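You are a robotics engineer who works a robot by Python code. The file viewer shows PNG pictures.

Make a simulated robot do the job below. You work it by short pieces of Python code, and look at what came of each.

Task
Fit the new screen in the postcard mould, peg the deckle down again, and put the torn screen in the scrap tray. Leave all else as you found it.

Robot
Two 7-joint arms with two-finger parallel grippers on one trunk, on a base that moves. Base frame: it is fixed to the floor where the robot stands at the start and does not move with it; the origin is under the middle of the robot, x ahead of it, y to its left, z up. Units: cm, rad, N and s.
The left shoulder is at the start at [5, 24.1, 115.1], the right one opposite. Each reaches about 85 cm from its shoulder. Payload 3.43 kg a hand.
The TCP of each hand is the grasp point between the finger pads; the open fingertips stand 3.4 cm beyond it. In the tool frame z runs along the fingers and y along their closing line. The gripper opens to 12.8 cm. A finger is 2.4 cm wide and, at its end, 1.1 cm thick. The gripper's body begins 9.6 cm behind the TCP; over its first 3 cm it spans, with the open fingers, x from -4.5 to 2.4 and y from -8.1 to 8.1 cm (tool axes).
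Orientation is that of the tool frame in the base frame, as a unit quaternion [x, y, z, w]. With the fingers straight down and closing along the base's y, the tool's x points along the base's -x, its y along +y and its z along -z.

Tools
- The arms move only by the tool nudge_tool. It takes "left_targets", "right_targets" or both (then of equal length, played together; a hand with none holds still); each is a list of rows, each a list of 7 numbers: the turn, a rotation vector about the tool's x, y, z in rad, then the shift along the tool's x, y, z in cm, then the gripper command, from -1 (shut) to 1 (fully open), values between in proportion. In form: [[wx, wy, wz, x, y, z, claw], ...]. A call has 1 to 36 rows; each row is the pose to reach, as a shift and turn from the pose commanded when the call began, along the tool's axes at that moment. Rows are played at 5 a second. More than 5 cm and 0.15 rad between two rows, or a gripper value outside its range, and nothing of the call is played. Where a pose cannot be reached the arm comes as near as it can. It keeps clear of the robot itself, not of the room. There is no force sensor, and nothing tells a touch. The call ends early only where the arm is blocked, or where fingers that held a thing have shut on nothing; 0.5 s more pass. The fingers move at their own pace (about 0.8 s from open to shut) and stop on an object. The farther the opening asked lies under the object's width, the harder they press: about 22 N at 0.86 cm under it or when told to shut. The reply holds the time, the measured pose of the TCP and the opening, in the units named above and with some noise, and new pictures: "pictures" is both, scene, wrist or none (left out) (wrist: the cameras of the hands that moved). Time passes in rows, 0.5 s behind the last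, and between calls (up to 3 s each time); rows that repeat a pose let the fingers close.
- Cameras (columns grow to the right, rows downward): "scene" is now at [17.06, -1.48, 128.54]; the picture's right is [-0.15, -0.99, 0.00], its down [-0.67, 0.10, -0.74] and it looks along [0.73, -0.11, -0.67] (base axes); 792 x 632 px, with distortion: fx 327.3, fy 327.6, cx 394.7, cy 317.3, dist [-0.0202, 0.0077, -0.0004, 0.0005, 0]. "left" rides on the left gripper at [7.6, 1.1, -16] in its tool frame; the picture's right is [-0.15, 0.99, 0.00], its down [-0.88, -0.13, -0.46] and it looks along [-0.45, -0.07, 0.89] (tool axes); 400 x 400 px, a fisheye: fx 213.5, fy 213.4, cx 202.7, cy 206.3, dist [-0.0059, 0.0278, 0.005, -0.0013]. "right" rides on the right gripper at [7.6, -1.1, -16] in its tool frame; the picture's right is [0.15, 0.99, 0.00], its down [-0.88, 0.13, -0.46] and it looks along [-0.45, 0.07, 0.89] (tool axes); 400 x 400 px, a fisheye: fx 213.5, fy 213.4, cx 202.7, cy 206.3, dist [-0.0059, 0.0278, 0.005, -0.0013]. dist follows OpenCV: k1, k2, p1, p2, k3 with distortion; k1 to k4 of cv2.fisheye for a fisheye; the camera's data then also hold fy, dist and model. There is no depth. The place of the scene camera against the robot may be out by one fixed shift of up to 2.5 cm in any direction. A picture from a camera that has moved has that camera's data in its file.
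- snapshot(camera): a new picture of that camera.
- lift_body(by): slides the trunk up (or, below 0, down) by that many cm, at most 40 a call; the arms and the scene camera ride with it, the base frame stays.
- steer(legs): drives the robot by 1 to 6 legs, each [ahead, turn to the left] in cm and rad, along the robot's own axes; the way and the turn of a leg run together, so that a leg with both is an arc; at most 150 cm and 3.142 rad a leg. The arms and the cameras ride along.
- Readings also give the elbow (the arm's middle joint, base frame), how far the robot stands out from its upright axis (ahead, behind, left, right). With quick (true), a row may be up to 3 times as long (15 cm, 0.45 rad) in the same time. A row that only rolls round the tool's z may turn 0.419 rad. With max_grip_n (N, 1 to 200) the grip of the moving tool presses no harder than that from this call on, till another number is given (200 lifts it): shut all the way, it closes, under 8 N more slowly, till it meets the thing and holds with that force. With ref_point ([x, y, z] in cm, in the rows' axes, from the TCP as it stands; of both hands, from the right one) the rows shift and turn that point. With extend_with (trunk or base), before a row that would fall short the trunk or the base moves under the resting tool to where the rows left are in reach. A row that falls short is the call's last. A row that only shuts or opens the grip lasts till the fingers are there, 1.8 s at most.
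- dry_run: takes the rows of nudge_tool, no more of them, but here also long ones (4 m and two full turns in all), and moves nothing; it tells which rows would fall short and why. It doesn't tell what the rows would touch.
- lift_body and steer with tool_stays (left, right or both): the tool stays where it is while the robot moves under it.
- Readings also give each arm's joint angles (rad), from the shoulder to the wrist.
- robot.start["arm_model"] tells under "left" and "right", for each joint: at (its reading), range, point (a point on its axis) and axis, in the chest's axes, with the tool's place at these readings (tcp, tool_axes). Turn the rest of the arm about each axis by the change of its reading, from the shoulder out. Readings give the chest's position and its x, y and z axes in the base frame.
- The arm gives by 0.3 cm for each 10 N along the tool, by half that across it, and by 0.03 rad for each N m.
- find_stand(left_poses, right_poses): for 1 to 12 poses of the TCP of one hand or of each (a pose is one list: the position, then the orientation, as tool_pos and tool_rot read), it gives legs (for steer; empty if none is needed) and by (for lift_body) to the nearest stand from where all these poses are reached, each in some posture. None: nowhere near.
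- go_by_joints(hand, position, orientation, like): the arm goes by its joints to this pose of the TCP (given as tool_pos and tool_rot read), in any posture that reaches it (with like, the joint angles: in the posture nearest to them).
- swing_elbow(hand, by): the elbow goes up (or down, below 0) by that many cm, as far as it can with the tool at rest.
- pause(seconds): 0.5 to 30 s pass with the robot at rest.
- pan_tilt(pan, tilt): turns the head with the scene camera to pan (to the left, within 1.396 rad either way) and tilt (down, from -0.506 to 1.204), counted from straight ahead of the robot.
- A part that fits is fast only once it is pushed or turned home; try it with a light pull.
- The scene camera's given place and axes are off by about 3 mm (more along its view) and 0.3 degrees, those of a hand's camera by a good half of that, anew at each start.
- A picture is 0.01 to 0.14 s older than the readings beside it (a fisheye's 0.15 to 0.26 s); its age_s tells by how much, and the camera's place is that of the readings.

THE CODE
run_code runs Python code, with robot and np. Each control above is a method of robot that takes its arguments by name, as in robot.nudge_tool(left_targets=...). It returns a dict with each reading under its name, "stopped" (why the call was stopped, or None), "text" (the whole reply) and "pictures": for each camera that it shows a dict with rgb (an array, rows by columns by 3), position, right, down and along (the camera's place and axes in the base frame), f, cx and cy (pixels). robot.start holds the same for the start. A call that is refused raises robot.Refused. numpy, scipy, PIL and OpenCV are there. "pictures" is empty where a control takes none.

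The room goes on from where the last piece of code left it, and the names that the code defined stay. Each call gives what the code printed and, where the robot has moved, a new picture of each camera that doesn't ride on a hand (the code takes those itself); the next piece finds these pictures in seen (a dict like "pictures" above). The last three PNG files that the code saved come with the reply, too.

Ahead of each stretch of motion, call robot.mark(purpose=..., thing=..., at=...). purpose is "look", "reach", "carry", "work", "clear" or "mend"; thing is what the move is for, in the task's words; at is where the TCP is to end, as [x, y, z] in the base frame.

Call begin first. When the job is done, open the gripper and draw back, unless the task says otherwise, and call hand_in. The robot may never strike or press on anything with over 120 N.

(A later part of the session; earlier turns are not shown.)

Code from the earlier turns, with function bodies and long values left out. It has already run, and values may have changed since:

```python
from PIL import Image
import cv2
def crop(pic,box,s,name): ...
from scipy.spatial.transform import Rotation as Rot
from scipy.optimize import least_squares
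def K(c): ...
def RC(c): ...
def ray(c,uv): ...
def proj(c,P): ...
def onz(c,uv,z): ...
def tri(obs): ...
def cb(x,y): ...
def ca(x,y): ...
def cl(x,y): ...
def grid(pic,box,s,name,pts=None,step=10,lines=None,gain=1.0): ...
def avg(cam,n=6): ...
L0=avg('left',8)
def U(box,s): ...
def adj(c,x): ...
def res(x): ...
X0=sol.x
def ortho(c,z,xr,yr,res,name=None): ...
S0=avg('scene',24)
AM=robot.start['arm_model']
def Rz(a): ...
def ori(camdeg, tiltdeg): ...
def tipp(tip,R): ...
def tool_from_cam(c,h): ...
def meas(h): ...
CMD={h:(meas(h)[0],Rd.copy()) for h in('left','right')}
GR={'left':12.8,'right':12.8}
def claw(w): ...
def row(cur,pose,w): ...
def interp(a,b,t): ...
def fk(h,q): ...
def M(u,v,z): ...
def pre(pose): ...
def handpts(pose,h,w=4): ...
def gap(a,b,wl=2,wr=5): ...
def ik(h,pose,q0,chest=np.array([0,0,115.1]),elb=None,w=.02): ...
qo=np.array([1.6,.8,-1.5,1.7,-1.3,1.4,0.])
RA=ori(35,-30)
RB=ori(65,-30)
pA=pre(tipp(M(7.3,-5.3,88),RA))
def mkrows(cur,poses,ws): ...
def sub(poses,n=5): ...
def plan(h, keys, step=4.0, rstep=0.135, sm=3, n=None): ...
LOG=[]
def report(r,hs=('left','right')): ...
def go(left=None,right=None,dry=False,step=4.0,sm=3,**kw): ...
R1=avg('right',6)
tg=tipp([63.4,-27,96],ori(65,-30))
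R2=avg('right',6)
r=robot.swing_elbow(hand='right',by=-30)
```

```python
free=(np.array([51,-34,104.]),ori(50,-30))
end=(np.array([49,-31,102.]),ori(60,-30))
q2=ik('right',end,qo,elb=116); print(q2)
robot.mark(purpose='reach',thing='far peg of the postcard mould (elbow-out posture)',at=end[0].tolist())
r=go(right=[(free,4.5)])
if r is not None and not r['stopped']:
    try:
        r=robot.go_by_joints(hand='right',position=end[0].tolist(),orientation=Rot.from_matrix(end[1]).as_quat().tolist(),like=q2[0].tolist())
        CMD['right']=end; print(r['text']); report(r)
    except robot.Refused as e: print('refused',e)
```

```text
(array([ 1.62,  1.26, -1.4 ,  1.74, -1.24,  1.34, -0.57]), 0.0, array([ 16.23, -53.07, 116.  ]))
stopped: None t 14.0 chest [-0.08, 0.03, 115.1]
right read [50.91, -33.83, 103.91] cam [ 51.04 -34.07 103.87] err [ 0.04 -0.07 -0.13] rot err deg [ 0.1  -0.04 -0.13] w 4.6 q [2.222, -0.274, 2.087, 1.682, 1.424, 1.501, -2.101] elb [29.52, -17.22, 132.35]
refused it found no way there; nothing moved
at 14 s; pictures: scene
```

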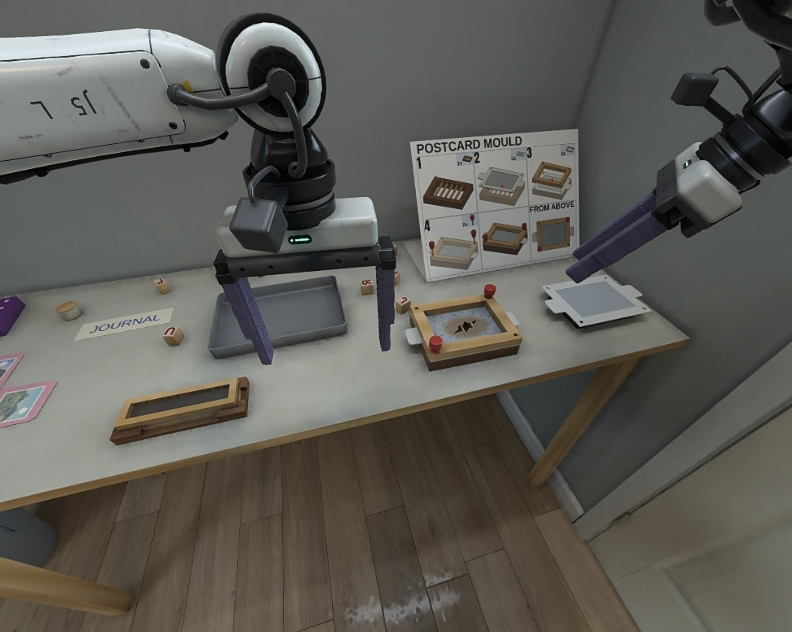

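```python
qc=np.array(LOG[-1]['right_joint angles']); CH=np.array([0,0,115.1])
def seg(qa,qb,n=13):
    F=[fk('right',qa+(qb-qa)*a) for a in np.linspace(0,1,n)]
    P=np.array([f[0][-1]+CH for f in F]); E=np.array([f[0][3]+CH for f in F]); W=np.array([f[0][5]+CH for f in F])
    d=P[-1]-P[0]; tt=np.clip((P-P[0])@d/(d@d+1e-9),0,1); dev=np.linalg.norm(P-P[0]-tt[:,None]*d,axis=1)
    return P,E,W,dev,min(P[0,2],P[-1,2])-P[:,2]
qe=q2[0]
def f(q):
    o=[]
    for a,b in((qc,q),(q,qe)):
        P,E,W,dev,sink=seg(a,b,9)
        o+=list(.15*np.linalg.norm(np.diff(P,axis=0),axis=1))+list(.1*dev)+list(np.maximum(dev-15,0))+list(np.maximum(sink-2,0))+list(np.maximum(-52-P[:,1],0))+list(np.maximum(P[:,0]-64,0))+list(np.maximum(101-P[:,2],0))+list(np.maximum(100-W[:,2],0))+list(np.maximum(-54-W[:,1],0))
    o+=[max(E[0,1]+28,0),q[6]+1.3]
    return o
so=least_squares(f,np.array([.5,.3,0,1.8,0,0,-1.3])); q1=so.x; print(q1)
for a,b in((qc,q1),(q1,qe)):
    P,E,W,dev,sink=seg(a,b,7); print(np.c_[P,E,W,dev,sink])
print(fk('right',q1)[1])
```

```text
[ 2.29  1.03  0.05  3.26 -0.1   3.5  -1.3 ]
[[ 50.94 -33.87 103.98  29.71 -17.4  132.69  43.29 -42.91 124.39   0.     0.  ]
 [ 33.35 -40.85 106.19  29.69 -24.32 133.95  26.91 -53.   125.36   7.85  -2.21]
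 [ 22.19 -38.02 111.26  28.43 -31.02 134.29  10.27 -53.09 124.97   8.06  -7.28]
 [ 19.62 -35.56 118.33  26.16 -37.18 133.73  -1.04 -45.48 123.96   5.57 -14.35]
 [ 18.83 -38.79 125.02  23.11 -42.59 132.3   -4.37 -35.23 122.57   3.16 -21.04]
 [ 13.62 -43.66 129.26  19.52 -47.14 130.08  -0.96 -27.48 120.18   3.66 -25.28]
 [  5.2  -43.68 130.19  15.59 -50.73 127.13   5.01 -24.96 115.82   0.   -26.21]]
[[  5.2  -43.68 130.19  15.59 -50.73 127.13   5.01 -24.96 115.82   0.   -28.19]
 [ 12.8  -45.51 126.31  16.37 -51.1  125.48   2.16 -24.74 122.81   3.88 -24.31]
 [ 17.01 -41.86 119.8   16.96 -51.47 123.7    4.97 -24.85 130.87   3.03 -17.8 ]
 [ 19.68 -34.37 115.54  17.29 -51.85 121.8   13.13 -26.03 136.63   6.2  -13.54]
 [ 25.81 -27.02 113.98  17.31 -52.25 119.83  24.47 -28.97 137.46  10.31 -11.98]
 [ 37.11 -24.78 110.73  16.96 -52.66 117.87  35.59 -34.05 132.38   9.57  -8.73]
 [ 49.   -31.   102.    16.23 -53.07 116.    43.1  -41.22 122.44   0.     0.  ]]
[[-0.29  0.96  0.01]
 [-0.59 -0.17 -0.79]
 [-0.76 -0.23  0.61]]
at 14 s; pictures: none, as the robot has not moved
```

```python
lo=np.array([-1,-.25,-2.4,.2,-2.7,-1.7,-2.9]); hi=np.array([2.7,2.3,2.4,2.3,2.7,1.7,2.9])
def f(q):
    o=[]
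    for a,b in((qc,q),(q,qe)):
        P,E,W,dev,sink=seg(a,b,7)
        o+=list(.1*np.linalg.norm(np.diff(P,axis=0),axis=1))+list(.05*dev)+list(np.maximum(dev-17,0))+list(np.maximum(sink-3,0))+list(np.maximum(-55-P[:,1],0))+list(np.maximum(P[:,0]-68,0))+list(np.maximum(99-P[:,2],0))+list(np.maximum(98-W[:,2],0))+list(np.maximum(-56-W[:,1],0))
    o+=[q[6]+1.3]
    return o
rng=np.random.default_rng(0); sols=[]
for i in range(10):
    so=least_squares(f,rng.uniform(lo,hi) if i else np.array([.2,.3,0,1.8,0,0,-1.3]),bounds=(lo,hi),max_nfev=30); sols.append((so.cost,so.x))
sols.sort(key=lambda a:a[0])
for c,x in sols: print(round(c,1),x)
q1=sols[0][1]
for a,b in((qc,q1),(q1,qe)):
    P,E,W,dev,sink=seg(a,b,7); print(np.c_[P,E,W,dev,sink])
print(fk('right',q1)[1])
```

```text
14.3 [ 1.72  0.31 -2.17  0.2   2.44  1.7  -1.3 ]
14.4 [ 1.92 -0.22  1.47  0.2  -0.73  1.7  -1.3 ]
73.0 [ 1.43 -0.25  0.47  2.3  -0.35  1.7  -1.3 ]
73.0 [ 1.42 -0.25  0.47  2.3  -0.34  1.7  -1.3 ]
73.0 [ 1.43 -0.25  0.47  2.3  -0.34  1.7  -1.3 ]
73.1 [ 1.44 -0.25  0.45  2.3  -0.34  1.7  -1.3 ]
85.0 [ 0.44 -0.25 -0.83  1.41  1.16  1.7  -1.3 ]
140.4 [ 2.31 -0.1   0.61  0.2  -2.26 -1.43 -1.3 ]
160.7 [ 1.96  1.7   0.16  2.3  -2.7   1.7  -1.3 ]
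553.5 [ 1.81  2.3  -1.24  2.23 -1.2  -1.7  -1.3 ]
[[ 50.94 -33.87 103.98  29.71 -17.4  132.69  43.29 -42.91 124.39   0.     0.  ]
 [ 50.76 -53.08 124.14  30.82 -20.59 132.01  37.09 -47.99 142.7   14.4  -20.16]
 [ 46.72 -55.37 145.13  31.71 -22.87 130.91  34.54 -38.58 156.39  17.17 -41.16]
 [ 48.8  -46.36 155.85  32.77 -24.56 129.02  41.56 -23.98 157.77  17.01 -51.87]
 [ 55.95 -39.48 153.73  33.96 -26.28 126.12  54.22 -17.12 146.37  12.39 -49.75]
 [ 60.53 -40.76 146.48  34.85 -28.66 122.4   63.38 -23.66 130.47   5.09 -42.5 ]
 [ 59.51 -44.15 142.82  34.88 -31.93 118.44  64.29 -37.81 120.6    0.   -38.84]]
[[ 59.51 -44.15 142.82  34.88 -31.93 118.44  64.29 -37.81 120.6    0.   -40.82]
 [ 63.36 -36.04 140.03  33.36 -36.48 117.96  63.21 -39.89 116.75   8.47 -38.03]
 [ 62.07 -27.06 133.91  31.12 -40.76 117.47  61.08 -40.99 114.88  14.71 -31.91]
 [ 56.44 -20.35 125.32  28.23 -44.66 116.99  58.06 -41.5  114.98  17.5  -23.32]
 [ 50.18 -18.49 115.14  24.72 -48.08 116.57  54.11 -41.71 116.68  15.96 -13.14]
 [ 47.33 -22.42 105.88  20.69 -50.91 116.23  49.13 -41.67 119.41   9.54  -3.88]
 [ 49.   -31.   102.    16.23 -53.07 116.    43.1  -41.22 122.44   0.     0.  ]]
[[ 0.14  0.97 -0.2 ]
 [-0.96  0.08 -0.27]
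 [-0.24  0.23  0.94]]
at 14 s; pictures: none, as the robot has not moved
```

```python
def rod(a,t):
    Kx=np.array([[0,-a[2],a[1]],[a[2],0,-a[0]],[-a[1],a[0],0]])
    return np.eye(3)+np.sin(t)[:,None,None]*Kx+(1-np.cos(t))[:,None,None]*(Kx@Kx)
def fkb(h,Q):
    m=AM[h]; p0=np.array(m['point']+[m['tcp']],float); ax=np.array(m['axis'],float); ax/=np.linalg.norm(ax,axis=1)[:,None]
    n=len(Q); R=np.tile(np.eye(3),(n,1,1)); out=[np.tile(p0[0],(n,1))]
    for i in range(7):
        R=R@rod(ax[i],Q[:,i]-m['at'][i]); out.append(out[-1]+R@(p0[i+1]-p0[i]))
    return np.stack(out,1)+CH,R@np.array(m['tool_axes']).T
def seg(qa,qb,n=13):
    pts,R=fkb('right',qa+(qb-qa)*np.linspace(0,1,n)[:,None]); P=pts[:,-1]
    d=P[-1]-P[0]; tt=np.clip((P-P[0])@d/(d@d+1e-9),0,1); dev=np.linalg.norm(P-P[0]-tt[:,None]*d,axis=1)
    return P,pts[:,3],pts[:,5],dev,min(P[0,2],P[-1,2])-P[:,2]
def f(x):
    qs=[qc]+[np.r_[v,-1.3] for v in x.reshape(-1,6)]+[qe]; o=[];L=0
    for a,b in zip(qs[:-1],qs[1:]):
        P,E,W,dev,sink=seg(a,b,11); L+=np.linalg.norm(np.diff(P,axis=0),axis=1).sum()+8*np.abs(a-b).max()
        o+=[np.maximum(dev-16,0),np.maximum(sink-3,0),np.maximum(-52-P[:,1],0),np.maximum(P[:,0]-69-.4*np.clip(P[:,2]-105,0,30),0),np.maximum(101-P[:,2],0),np.maximum(98-W[:,2],0),np.maximum(-52-W[:,1],0)]
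    return np.concatenate(o+[[L*.03]])
best={}
for nv in(1,2):
    sols=[]
    for i in range(14):
        x0=np.clip(np.tile([.9,.3,0,.9,0,0],nv)+rng.normal(0,.6,6*nv),np.tile(lo[:6],nv)+.01,np.tile(hi[:6],nv)-.01)
        so=least_squares(f,x0,bounds=(np.tile(lo[:6],nv),np.tile(hi[:6],nv)),max_nfev=60); sols.append((so.cost,so.x))
    sols.sort(key=lambda a:a[0])
    from scipy.optimize import minimize
    sols=[(lambda m:(m.fun/2,m.x))(minimize(lambda x:(f(x)**2).sum(),x,bounds=list(zip(np.tile(lo[:6],nv),np.tile(hi[:6],nv))),method='SLSQP',options={'maxiter':80})) for c,x in sols[:4]]
    sols.sort(key=lambda a:a[0])
    for c,x in sols[:4]: print(round(c,1),x)
    qs=[qc]+[np.r_[v,-1.3] for v in sols[0][1].reshape(-1,6)]+[qe]; best[nv]=qs
    for a,b in zip(qs[:-1],qs[1:]):
        P,E,W,dev,sink=seg(a,b,7); print(np.c_[P,E,W,dev,sink])
```

```text
18.0 [ 2.13 -0.18  0.94  0.2  -0.06  1.7 ]
18.0 [ 2.13 -0.18  0.94  0.2  -0.06  1.7 ]
18.0 [ 2.13 -0.18  0.94  0.2  -0.06  1.7 ]
18.1 [ 2.13 -0.19  0.94  0.21 -0.05  1.7 ]
[[ 50.94 -33.87 103.98  29.71 -17.4  132.69  43.29 -42.91 124.39   0.     0.  ]
 [ 50.64 -40.91 109.81  29.89 -18.03 132.67  45.91 -43.48 132.78   6.8   -5.83]
 [ 49.23 -47.34 117.97  30.04 -18.6  132.64  47.7  -41.53 140.8   12.84 -14.  ]
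 [ 47.1  -51.39 128.54  30.16 -19.1  132.62  49.13 -37.22 147.3   16.41 -24.56]
 [ 44.88 -51.33 140.49  30.27 -19.53 132.57  50.63 -31.19 151.37  15.83 -36.51]
 [ 43.38 -46.19 151.81  30.39 -19.89 132.5   52.46 -24.42 152.4   10.21 -47.83]
 [ 43.33 -36.38 159.94  30.5  -20.19 132.4   54.62 -18.08 150.22   0.   -55.96]]
[[ 43.33 -36.38 159.94  30.5  -20.19 132.4   54.62 -18.08 150.22   0.   -57.94]
 [ 32.05 -39.3  164.19  31.71 -27.06 130.69  51.64 -34.75 151.85  12.4  -62.19]
 [ 28.28 -32.08 164.86  31.56 -33.64 128.1   45.18 -43.54 153.02  16.4  -62.86]
 [ 34.56 -22.94 158.98  29.98 -39.72 124.98  40.94 -44.72 152.53  16.02 -56.98]
 [ 45.6  -19.25 144.81  26.9  -45.15 121.65  41.34 -42.26 147.87  15.67 -42.81]
 [ 52.57 -23.09 124.12  22.29 -49.7  118.52  43.83 -40.54 137.39  11.4  -22.12]
 [ 49.   -31.   102.    16.23 -53.07 116.    43.1  -41.22 122.44   0.     0.  ]]
6.0 [ 1.07 -0.25  0.6   0.52  0.54  1.7   0.79  0.7  -0.36  0.82 -0.42  1.7 ]
6.0 [ 1.09 -0.25  0.6   0.48  0.55  1.7   0.84  0.67 -0.36  0.74 -0.42  1.7 ]
7.9 [ 0.99 -0.25  0.45  0.69  0.63  1.7   0.23  1.23 -0.11  1.72 -0.85  0.77]
7.9 [ 1.17 -0.25  0.79  0.39  0.27  1.7   0.33  1.04 -0.11  1.77 -1.53  0.41]
[[ 50.94 -33.87 103.98  29.71 -17.4  132.69  43.29 -42.91 124.39   0.     0.  ]
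 [ 49.59 -41.52 103.11  32.47 -17.71 128.12  46.68 -44.15 126.38   7.31   0.87]
 [ 48.38 -47.43 104.27  34.35 -17.9  123.15  51.09 -42.54 127.19  12.68  -0.29]
 [ 48.51 -50.69 106.89  35.32 -17.97 117.92  56.19 -38.27 125.43  15.15  -2.91]
 [ 50.67 -50.55 109.56  35.33 -17.92 112.57  60.84 -32.   120.02  13.94  -5.59]
 [ 54.56 -46.68 110.37  34.38 -17.77 107.26  63.41 -24.8  110.71   8.88  -6.4 ]
 [ 58.75 -39.37 107.58  32.45 -17.53 102.14  62.27 -17.95  98.32   0.    -3.6 ]]
[[ 58.75 -39.37 107.58  32.45 -17.53 102.14  62.27 -17.95  98.32   0.    -0.31]
 [ 57.11 -41.92 114.45  32.43 -22.11 100.66  62.16 -25.77  98.     7.52  -7.19]
 [ 55.87 -41.13 119.42  31.73 -26.71  99.49  61.16 -32.7   98.02  12.31 -12.15]
 [ 55.38 -38.13 121.42  30.42 -31.24  98.73  59.55 -38.69  98.19  14.14 -14.15]
 [ 55.45 -34.4  119.89  28.55 -35.61  98.42  57.49 -43.79  98.34  12.53 -12.63]
 [ 55.44 -31.43 114.93  26.22 -39.74  98.64  55.08 -48.17  98.29   7.63  -7.66]
 [ 54.5  -30.45 107.27  23.5  -43.53  99.41  52.31 -52.03  97.98   0.     0.  ]]
[[ 54.5  -30.45 107.27  23.5  -43.53  99.41  52.31 -52.03  97.98   0.    -5.27]
 [ 54.01 -26.72 108.71  24.03 -45.49 103.02  53.54 -50.2  106.39   4.03  -6.71]
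 [ 53.17 -24.79 108.41  23.77 -47.33 106.5   53.1  -47.93 113.07   5.92  -6.41]
 [ 52.28 -24.7  107.08  22.75 -49.03 109.67  51.49 -45.68 117.86   6.02  -5.08]
 [ 51.36 -26.09 105.35  21.08 -50.57 112.4   49.11 -43.75 120.85   4.67  -3.35]
 [ 50.31 -28.42 103.6   18.85 -51.92 114.55  46.26 -42.27 122.27   2.44  -1.6 ]
 [ 49.   -31.   102.    16.23 -53.07 116.    43.1  -41.22 122.44   0.     0.  ]]
at 14 s; pictures: none, as the robot has not moved
```

```python
def f(x):
    qs=[qc]+[np.r_[v,-1.3] for v in x.reshape(-1,6)]+[qe]; o=[];L=0
    for a,b in zip(qs[:-1],qs[1:]):
        P,E,W,dev,sink=seg(a,b,11); L+=np.linalg.norm(np.diff(P,axis=0),axis=1).sum()+8*np.abs(a-b).max()
        o+=[np.maximum(dev-15,0),np.maximum(sink-2,0),np.maximum(-50-P[:,1],0),np.maximum(P[:,0]-66,0),np.maximum(101-P[:,2],0),np.maximum(106-W[:,2],0),np.maximum(-49-W[:,1],0)]
    return np.concatenate(o+[[L*.03]])
lo[1]=-.2; hi[5]=1.6
m=minimize(lambda x:(f(x)**2).sum(),np.r_[best[2][1][:6],best[2][2][:6]],bounds=list(zip(np.tile(lo[:6],2),np.tile(hi[:6],2))),method='SLSQP',options={'maxiter':150})
qs=[qc,np.r_[m.x[:6],-1.5],np.r_[m.x[6:],-1.0],qe]; print(m.fun,np.array(qs))
for a,b in zip(qs[:-1],qs[1:]):
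    P,E,W,dev,sink=seg(a,b,7); print(np.c_[P,E,W,dev,sink])
    pts,Rr=fkb('right',a+(b-a)*np.linspace(0,1,15)[:,None]); H=np.vstack([handpts((p[-1],R),'right') for p,R in zip(pts,Rr)]); print('hand bbox',H.min(0),H.max(0))
```

```text
15.262518107156174 [[ 2.22 -0.27  2.09  1.68  1.42  1.5  -2.1 ]
 [ 1.34 -0.2   0.68  0.22  0.56  1.6  -1.5 ]
 [ 1.06  0.56 -0.32  0.66 -0.44  1.6  -1.  ]
 [ 1.62  1.26 -1.4   1.74 -1.24  1.34 -0.57]]
[[ 50.94 -33.87 103.98  29.71 -17.4  132.69  43.29 -42.91 124.39   0.     0.  ]
 [ 51.59 -41.35 105.35  31.92 -17.95 129.33  47.31 -43.77 128.43   6.92  -1.37]
 [ 52.27 -47.04 108.21  33.63 -18.4  125.7   52.03 -41.55 131.16  12.14  -4.23]
 [ 53.9  -50.   111.96  34.84 -18.75 121.87  57.26 -36.55 131.06  14.69  -7.98]
 [ 57.02 -49.56 115.26  35.51 -18.99 117.89  62.1  -29.7  126.95  13.69 -11.28]
 [ 61.41 -45.61 116.33  35.63 -19.13 113.8   65.15 -22.41 118.51   8.68 -12.35]
 [ 65.9  -38.73 113.49  35.19 -19.19 109.66  64.94 -16.22 106.48   0.    -9.51]]
hand bbox [ 35.59 -54.94  97.46] [ 72.59  -9.51 139.  ]
[[ 65.9  -38.73 113.49  35.19 -19.19 109.66  64.94 -16.22 106.48   0.     0.  ]
 [ 63.43 -42.63 120.56  35.29 -22.85 108.32  65.24 -24.12 106.04   8.39  -7.07]
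 [ 61.25 -42.85 126.22  34.91 -26.5  107.06  64.6  -31.14 106.    13.56 -12.73]
 [ 60.01 -40.25 129.36  34.07 -30.09 105.91  63.3  -37.13 106.2   14.99 -15.87]
 [ 59.83 -36.15 129.2   32.79 -33.59 104.94  61.61 -42.03 106.42  12.76 -15.71]
 [ 60.3  -32.03 125.47  31.1  -36.96 104.2   59.72 -45.93 106.41   7.53 -11.98]
 [ 60.64 -29.23 118.48  29.05 -40.17 103.74  57.7  -49.02 105.95   0.    -5.  ]]
hand bbox [ 50.77 -56.29  97.46] [ 72.59  -9.51 133.58]
[[ 60.64 -29.23 118.48  29.05 -40.17 103.74  57.7  -49.02 105.95   0.   -16.48]
 [ 59.03 -25.66 119.3   28.27 -42.89 106.66  56.83 -48.59 114.13   4.   -17.3 ]
 [ 57.43 -23.74 117.62  26.87 -45.42 109.37  54.94 -47.09 120.03   6.08 -15.62]
 [ 55.86 -23.73 114.36  24.89 -47.74 111.75  52.45 -45.21 123.52   6.21 -12.36]
 [ 54.09 -25.37 110.34  22.4  -49.82 113.71  49.62 -43.47 124.8    4.81  -8.34]
 [ 51.87 -28.06 106.11  19.48 -51.61 115.15  46.52 -42.14 124.28   2.49  -4.11]
 [ 49.   -31.   102.    16.23 -53.07 116.    43.1  -41.22 122.44   0.     0.  ]]
hand bbox [ 35.9  -56.29  98.09] [ 66.85 -19.25 132.36]
at 14 s; pictures: none, as the robot has not moved
```

```python
robot.mark(purpose='reach',thing='far peg of the postcard mould (elbow-out posture)',at=end[0].tolist())
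for i,q in enumerate(qs[1:]):
    pts,Rr=fkb('right',q[None]); pose=(pts[0,-1],Rot.from_matrix(Rr[0]).as_matrix()) if i<2 else end
    try:
        r=robot.go_by_joints(hand='right',position=pose[0].tolist(),orientation=Rot.from_matrix(pose[1]).as_quat().tolist(),like=q.tolist())
    except robot.Refused as e: print('refused',e); break
    CMD['right']=pose; report(r,['right'])
    if r['stopped'] or np.abs(np.array(r['right_joint angles'])-q).max()>.35: print(r['text']); break
```

```text
refused it found no way there; nothing moved
at 14 s; pictures: scene
```

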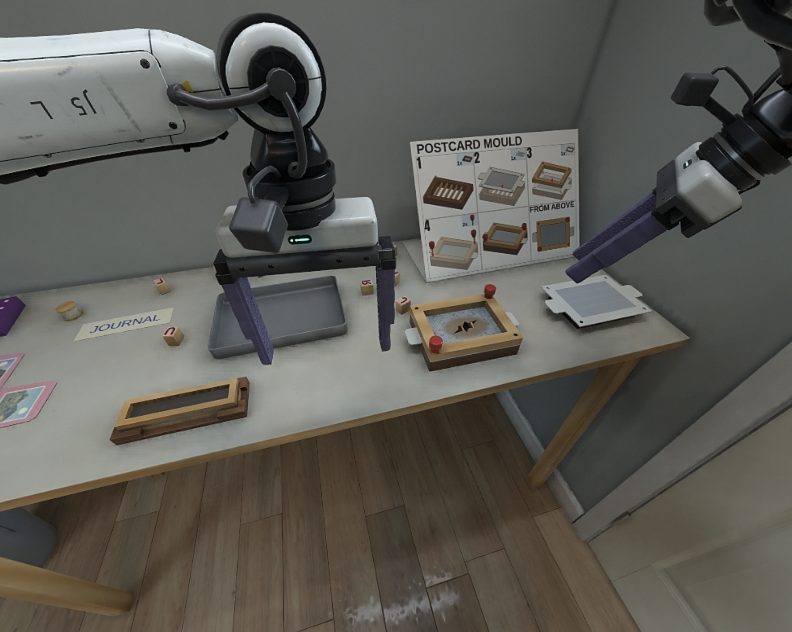

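```python
def jp(qs,ns):
    out=[]
    for a,b,n in zip(qs[:-1],qs[1:],ns):
        pts,Rr=fkb('right',a+(b-a)*np.linspace(0,1,n+1)[1:,None]); out+=[(p[-1],Rot.from_matrix(R).as_matrix()) for p,R in zip(pts,Rr)]
    return out
path=jp(qs,[8,8,8])
rows=mkrows(CMD['right'],path+sub([path[-1],pA],4),4.5)
print(np.array(rows)[:,:6])
d=robot.dry_run(right_targets=rows); print(d)
```

```text
[[ -0.05  -0.24  -0.03  -3.03   3.97  -2.75]
 [ -0.1   -0.51  -0.07  -5.16   7.4   -6.  ]
 [ -0.16  -0.8   -0.11  -5.91  10.24  -9.31]
 [ -0.22  -1.1   -0.17  -5.02  12.51 -12.09]
 [ -0.29  -1.4   -0.25  -2.49  14.19 -13.65]
 [ -0.38  -1.71  -0.36   1.32  15.21 -13.32]
 [ -0.49  -1.99  -0.51   5.75  15.38 -10.58]
 [ -0.61  -2.25  -0.73   9.9   14.46  -5.24]
 [ -0.77  -2.49  -0.56   9.38  15.16 -11.76]
 [ -0.94  -2.73  -0.4   10.    14.51 -16.9 ]
 [ -1.12  -2.96  -0.28  11.53  12.94 -20.22]
 [ -1.32  -3.19  -0.18  13.55  10.91 -21.46]
 [ -1.54  -3.41  -0.13  15.54   8.81 -20.56]
 [ -1.8   -3.6   -0.14  16.91   6.92 -17.69]
 [ -2.1   -3.77  -0.23  17.14   5.4  -13.2 ]
 [ -2.45  -3.88  -0.42  15.77   4.32  -7.62]
 [ -2.75  -3.98  -0.18  17.41   1.59  -7.7 ]
 [ -3.04  -4.07   0.08  17.7   -0.6   -6.78]
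 [ -3.32  -4.13   0.39  16.74  -2.08  -5.25]
 [ -3.58  -4.14   0.77  14.7   -2.88  -3.48]
 [ -3.84  -4.04   1.29  11.76  -3.16  -1.73]
 [ -4.06  -3.71   2.12   8.15  -3.17  -0.17]
 [ -4.1   -2.68   3.52   4.1   -3.18   1.14]
 [ -3.05   0.     5.29  -0.12  -3.46   2.24]
 [ -3.11   0.     5.38   0.21  -8.     5.62]
 [ -0.02  -0.     0.04   0.54 -12.53   9.01]
 [ -0.08  -0.     0.13   0.88 -17.07  12.39]
 [ -0.13   0.     0.23   1.21 -21.61  15.77]]
{'stopped': None, 'text': 'right hand would fall short: row 26, 27, 28 (row 26: joint 6, 7 at its end (1 is at the shoulder); short by 2.8 cm and 3.264 rad; another posture of the arm reaches the last pose; with extend_with the robot looks for a place from which the rows are in reach)', 'right hand would fall short': 'row 26, 27, 28 (row 26: joint 6, 7 at its end (1 is at the shoulder); short by 2.8 cm and 3.264 rad; another posture of the arm reaches the last pose; with extend_with the robot looks for a place from which the rows are in reach)', 'pictures': {}}
at 14 s; pictures: scene
```

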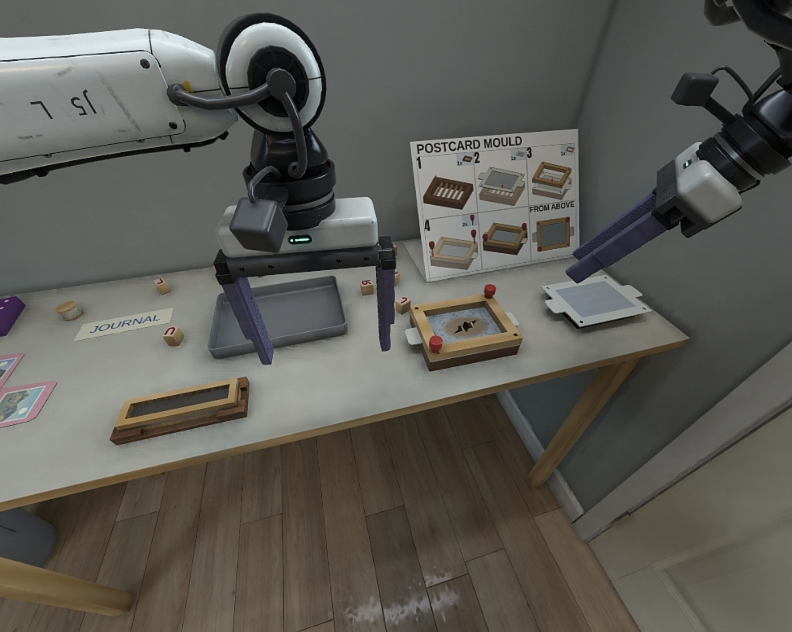

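```python
def unwrap(cur,poses,ws):
    out=[];prev=np.zeros(3)
    if np.isscalar(ws): ws=[ws]*len(poses)
    for p,w in zip(poses,ws):
        r=row(cur,p,w); v=np.array(r[:3]); n=np.linalg.norm(v)
        if n>1e-6: v=min([v*(1+k*2*np.pi/n) for k in(-1,0,1)],key=lambda a:np.linalg.norm(a-prev))
        prev=v; out.append([float(a) for a in v]+r[3:])
    return out
mkrows=unwrap
tail=lambda e:[(np.array([42,-12,92.]),e[1]),(np.array([50,8,92.]),e[1])]
print(robot.dry_run(right_targets=mkrows(CMD['right'],path+tail(path[-1]),4.5))['text'])
print('direct',robot.dry_run(right_targets=mkrows(CMD['right'],tail(path[-1]),4.5))['text'])
for v1,v2 in [([1.2,-.2,.9,1.0,.6,1.0,-1.5],[.7,.6,-.2,1.3,-.5,.8,-1.]),([.9,-.2,.7,1.5,.6,.4,-1.5],[.4,.6,-.2,1.7,-.5,.3,-1.]),([1.1,-.2,.7,.7,.6,1.2,-1.5],[.8,.6,-.3,.9,-.5,1.2,-1.])]:
    pp=jp([qc,np.array(v1),np.array(v2),qe],[8,8,8]); P=np.array([p[0] for p in pp])
    print(P.min(0),P.max(0),np.linalg.norm(np.diff(P,axis=0),axis=1).sum(),sum(Rot.from_matrix(a[1].T@b[1]).magnitude() for a,b in zip(pp[:-1],pp[1:])),robot.dry_run(right_targets=mkrows(CMD['right'],pp+tail(pp[-1]),4.5))['text'])
```

```text
right hand would fall short: row 26 (row 26: the arm would meet the other arm; short by 7.9 cm and 0.0 rad; no clear posture reaches the last pose from here; it does with the base 10.0 cm ahead and 0.0 to the left; it does with the tool turned by [0.227, 0.401, 0.262] rad about the base axes; with extend_with the robot looks for a place from which the rows are in reach)
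direct right hand would fall short: row 1, 2 (row 1: the arm would meet the robot's body; short by 15.3 cm and 0.105 rad; no clear posture reaches the last pose from here; it does with the base 10.0 cm ahead and 0.0 to the left; it does with the tool turned by [0.227, 0.401, 0.262] rad about the base axes; with extend_with the robot looks for a place from which the rows are in reach)
[ 45.76 -61.98 101.26] [ 64.41 -16.03 135.23] 132.45310671004208 6.271944713031388 right hand would fall short: row 26 (row 26: the arm would meet the other arm; short by 8.1 cm and 0.0 rad; no clear posture reaches the last pose from here; it does with the base 10.0 cm ahead and 0.0 to the left; it does with the tool turned by [0.227, 0.401, 0.262] rad about the base axes; with extend_with the robot looks for a place from which the rows are in reach)
[ 37.43 -67.68  99.06] [ 62.34 -10.79 130.85] 146.92093127823756 6.511047622571745 right hand would fall short: row 26 (row 26: the arm would meet the other arm; short by 8.1 cm and 0.0 rad; no clear posture reaches the last pose from here; it does with the base 10.0 cm ahead and 0.0 to the left; it does with the tool turned by [0.227, 0.401, 0.262] rad about the base axes; with extend_with the robot looks for a place from which the rows are in reach)
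[ 48.58 -57.61 102.  ] [ 65.23 -21.34 125.97] 110.24350294957117 6.251512884670744 right hand would fall short: row 26 (row 26: the arm would meet the other arm; short by 8.3 cm and 0.0 rad; no clear posture reaches the last pose from here; it does with the base 10.0 cm ahead and 0.0 to the left; it does with the tool turned by [0.227, 0.401, 0.262] rad about the base axes; with extend_with the robot looks for a place from which the rows are in reach)
at 14 s; pictures: scene
```

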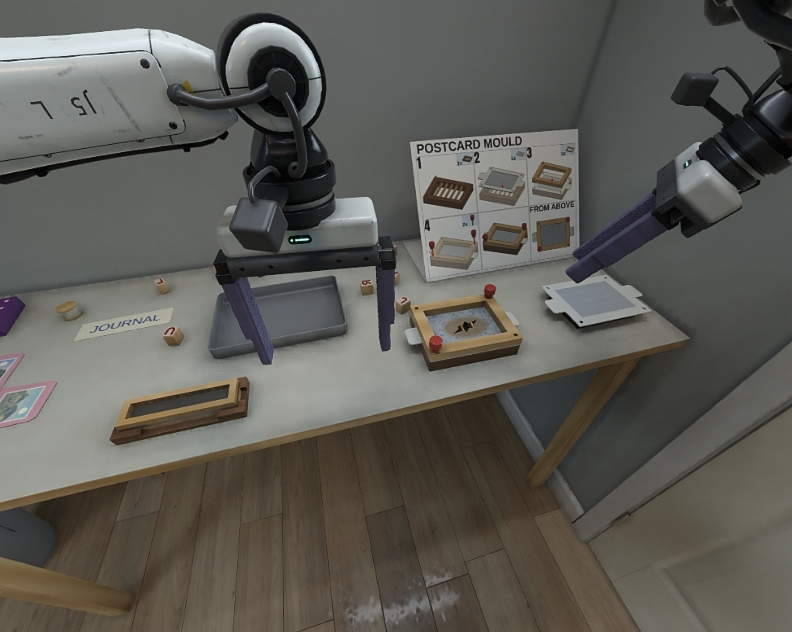

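```python
def go(left=None,right=None,dry=False,step=4.0,rstep=.135,sm=3,quiet=False,**kw):
    ks={h:k for h,k in(('left',left),('right',right)) if k}
    n=max(len(plan(h,k,step,rstep,sm=sm)) for h,k in ks.items())
    a={h+'_targets':plan(h,k,step,rstep,sm=sm,n=n) for h,k in ks.items()}
    d=robot.dry_run(**a)['text']
    if dry or 'every row' not in d: print(n,'rows:',d); return None
    r=robot.nudge_tool(**a,**kw)
    for h,k in ks.items(): CMD[h]=k[-1][0]; GR[h]=k[-1][1]
    if not quiet or r['stopped']: report(r,ks)
    if r['stopped']: print(r['text'])
    return r
robot.mark(purpose='reach',thing='far peg of the postcard mould (elbow-out posture)',at=end[0].tolist())
r=go(right=[(p,4.5) for p in path[:14]],rstep=.125,sm=2)
if r is not None and not r['stopped']:
    rest=path[14:-1]+[end]
    d=robot.dry_run(right_targets=mkrows(CMD['right'],rest+[pA],4.5))['text']; print(d)
    if 'every row' in d: r=go(right=[(p,4.5) for p in rest],rstep=.13,sm=2)
```

```text
stopped: None t 21.5 chest [-0.07, 0.03, 115.14]
right read [60.01, -33.92, 127.75] cam [ 59.9  -34.02 127.71] err [-0.13 -0.02 -0.07] rot err deg [ 0.02 -0.01 -0.07] w 4.6 q [1.14, 0.25, 0.37, 0.567, -0.628, 1.644, -1.005] elb [33.1, -32.45, 104.27]
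every row is in reach
stopped: None t 25.6 chest [0.03, 0.07, 115.02]
right read [49.13, -30.82, 101.97] cam [ 49.13 -30.86 102.01] err [0.13 0.14 0.01] rot err deg [-0.06 -0.2  -0.08] w 4.6 q [0.913, 1.019, -0.419, 1.744, -1.562, 1.712, -0.496] elb [19.5, -50.13, 105.94]
at 26 s; pictures: scene
```

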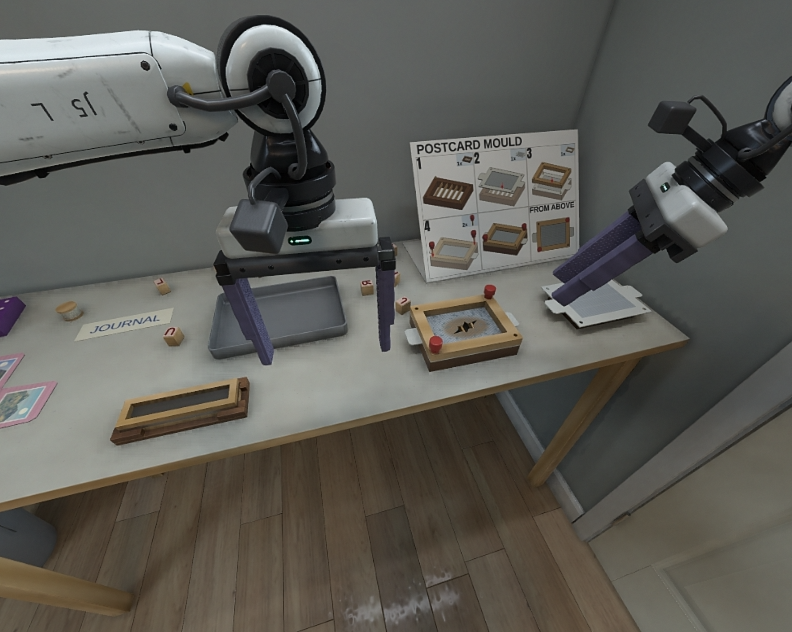

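```python
R3=avg('right',6); S2=avg('scene',6); P3=meas('right')
RL=ori(275,-32)
seqL=[tipp(M(3,5.3,95),RL),tipp(M(0,5.3,86),RL),tipp(M(0,5.3,95),RL),tipp([52,32,103],ori(300,-32))]
seqR=[tipp(M(-9,3,96),RB),tipp(M(-7.3,5.3,88),RB),tipp(M(-5,-7,94),RA),tipp(M(7.3,-5.3,88),RA),tipp(M(-5,-7,94),RA),tipp(M(-9.7,0,84.3),ori(95,-20)),tipp(M(-9.7,0,84.3),ori(95,-20)),tipp([68.5,5.5,90],ori(97,-20)),tipp([68.5,5.5,83],ori(97,-20)),tipp([62.5,-57.9,84.3],ori(97,12)),tipp(M(-9.7,0,84.3),ori(95,12))]
d=robot.dry_run(right_targets=mkrows(CMD['right'],[pre(p) for p in seqR],5),left_targets=mkrows(CMD['left'],[pre(seqL[i]) for i in(0,1,1,1,1,1,3,3,3,3,3)],2))['text']; print(d)
if 'every row' in d:
    robot.mark(purpose='reach',thing='postcard mould',at=[59,-31,102])
    r=robot.steer(legs=[[10,0]]); print(r['text']); report(r)
    R4=avg('right',6); S3=avg('scene',6); L1=avg('left',6); P4=meas('right')
    grid(R4,(0,0,400,400),3,'a.png',step=20)
```

```text
every row is in reach
clock: 27.1
left_tool_pos: [53.68, 3.55, 101.28]
left_tool_rot: [0.0, 1.0, 0.0, 0.0]
left_width: 12.8
left_joint angles: [1.836, 0.319, -1.593, 1.616, -1.316, 1.62, -1.841]
left_elbow: [43.99, 31.92, 122.77]
right_tool_pos: [58.8, -30.92, 101.96]
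right_tool_rot: [0.837, 0.483, 0.223, -0.129]
right_width: 4.6
right_joint angles: [0.916, 1.018, -0.421, 1.74, -1.56, 1.716, -0.497]
right_elbow: [29.32, -50.05, 106.0]
trunk travel left (down, up): [-32.2, 7.9]
robot x, y, heading: [9.98, -0.02, 0.003]
stands out: [53.4, 28.0, 37.5, 57.2]
chest position: [9.79, -0.0, 115.11]
chest axes: [[1.0, 0.0, -0.0004], [0.0, 1.0, 0.0], [0.0004, 0.0, 1.0]]
head pan, tilt: [-0.147, 0.74]
stopped: None t 27.1 chest [9.79, -0.0, 115.11]
left read [53.68, 3.55, 101.28] cam [ 53.67   3.51 101.25] err [ 9.86 -0.09  0.04] rot err deg [ 0.01  0.08 -0.  ] w 12.8 q [1.836, 0.319, -1.593, 1.616, -1.316, 1.62, -1.841] elb [43.99, 31.92, 122.77]
right read [58.8, -30.92, 101.96] cam [ 58.88 -30.88 101.99] err [ 9.88  0.12 -0.01] rot err deg [-0.12  0.12 -0.06] w 4.6 q [0.916, 1.018, -0.421, 1.74, -1.56, 1.716, -0.497] elb [29.32, -50.05, 106.0]
at 27 s; pictures: scene, a.png
```

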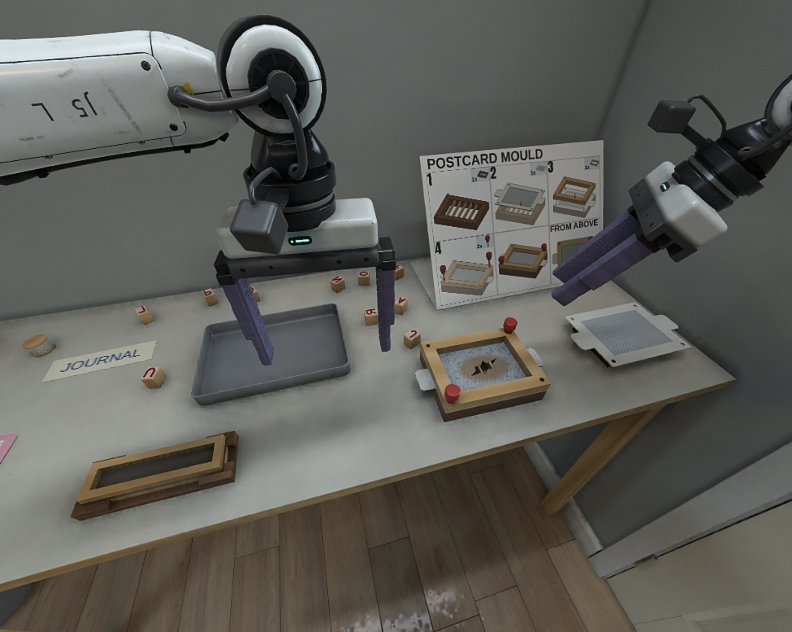

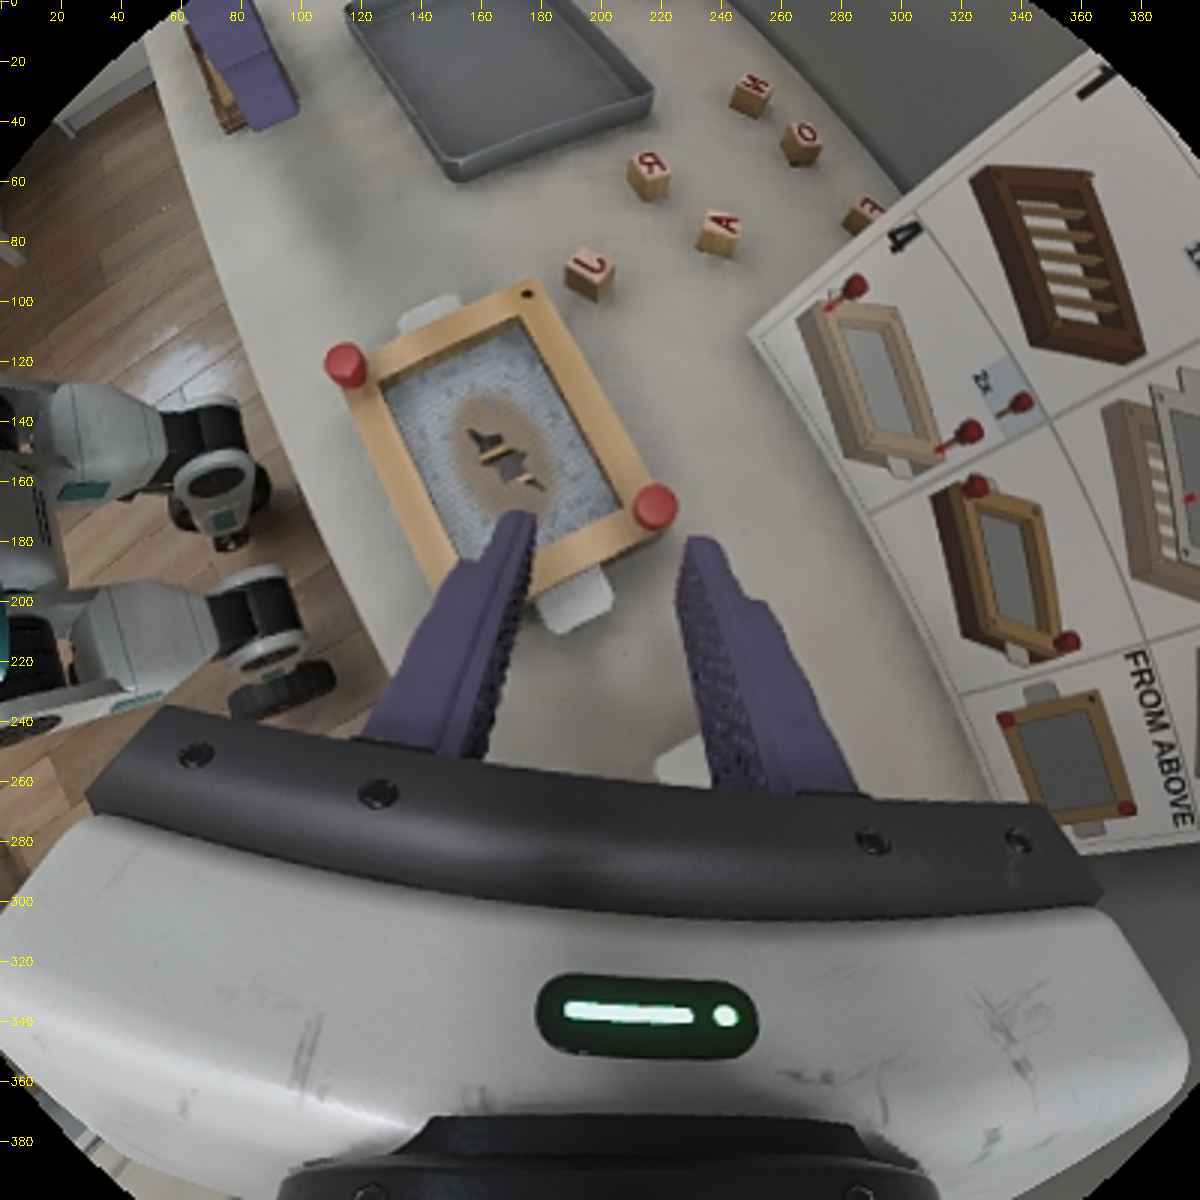

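```python
for h in CMD: CMD[h]=(CMD[h][0]+[9.84,-.03,0],CMD[h][1])
CAM={'scene':np.r_[RC(S0).T@X0[:3],RC(S0).T@X0[3:6]],'left':np.r_[RC(L0).T@X0[6:9],RC(L0).T@X0[9:]],'right':np.zeros(6)}
def cal(c,name,x=None):
    x=CAM[name] if x is None else x
    R=RC(c); d=dict(c); d['position']=c['position']+R@x[:3]; R2=R@Rot.from_rotvec(x[3:6]).as_matrix()
    d['right'],d['down'],d['along']=R2.T; return d
V={'S0':(S0,'scene'),'S3':(S3,'scene'),'L0':(L0,'left'),'L1':(L1,'left'),'R1':(R1,'right'),'R2':(R2,'right'),'R3':(R3,'right'),'R4':(R4,'right')}
PT={'dFL':[62.22,-11.29,86.8],'dNR':[52.81,-26.88,86.8],'nFL':[66.03,-40.19,85.3],'nFR':[67.69,-54.7,85.3],'nNR':[57.09,-55.98,85.3],'nNL':[55.46,-41.47,85.3]}
for n,uv in {'J':(574,281),'R':(655,173),'A':(730,246),'M':(782,95),'O':(832,151)}.items(): PT[n]=onz(R2,[cl(*uv)],84.9)[0]
def blob(c,uv,kind,r=4):
    im=c['rgb'].astype(float); uv=np.array(uv,float)
    for it in range(4):
        x,y=int(round(uv[0])),int(round(uv[1]))
        if x<r+1 or y<r+1 or x>=im.shape[1]-r-1 or y>=im.shape[0]-r-1: return None
        a=im[y-r:y+r+1,x-r:x+r+1]; Y,X=np.mgrid[y-r:y+r+1,x-r:x+r+1]
        if kind=='dark':
            g=a.mean(2); w=np.median(g)-g; w*=np.hypot(X-uv[0],Y-uv[1])<(r+.5 if it==0 else r-.7); w=np.maximum(w-.3*w.max(),0)
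        else:
            g=(a[...,0]+a[...,2]-2*a[...,1])/(a.sum(2)+1); w=np.maximum(g-.4*g.max(),0)
        if w.sum()<=0: return None
        uv=np.array([(w*X).sum(),(w*Y).sum()])/w.sum()
    return uv
def sheet(V,PT,name):
    OB={}; sh=np.zeros((len(V)*126,len(PT)*126,3),np.uint8)
    for i,(vn,(c,cn)) in enumerate(V.items()):
        for j,(n,P) in enumerate(PT.items()):
            uv=proj(cal(c,cn),P)[0]; b=blob(c,uv,'dark' if len(n)>1 else 'red',4 if len(n)>1 else 7)
            if b is None: continue
            OB[vn,n]=b; t=cv2.resize(cv2.getRectSubPix(c['rgb'],(21,21),(float(b[0]),float(b[1]))),(126,126),interpolation=cv2.INTER_CUBIC)
            cv2.circle(t,(63,63),2,(0,255,0),-1); cv2.putText(t,vn+' '+n,(2,12),0,.45,(255,255,0)); sh[i*126:i*126+126,j*126:j*126+126]=t
    Image.fromarray(sh).save(name); return OB
OB=sheet(V,PT,'a.png')
Image.fromarray(np.hstack([L1['rgb'],R3['rgb']])).resize((1600,800),Image.BICUBIC).save('b.png')
```

```text
at 27 s; pictures: a.png, b.png
```

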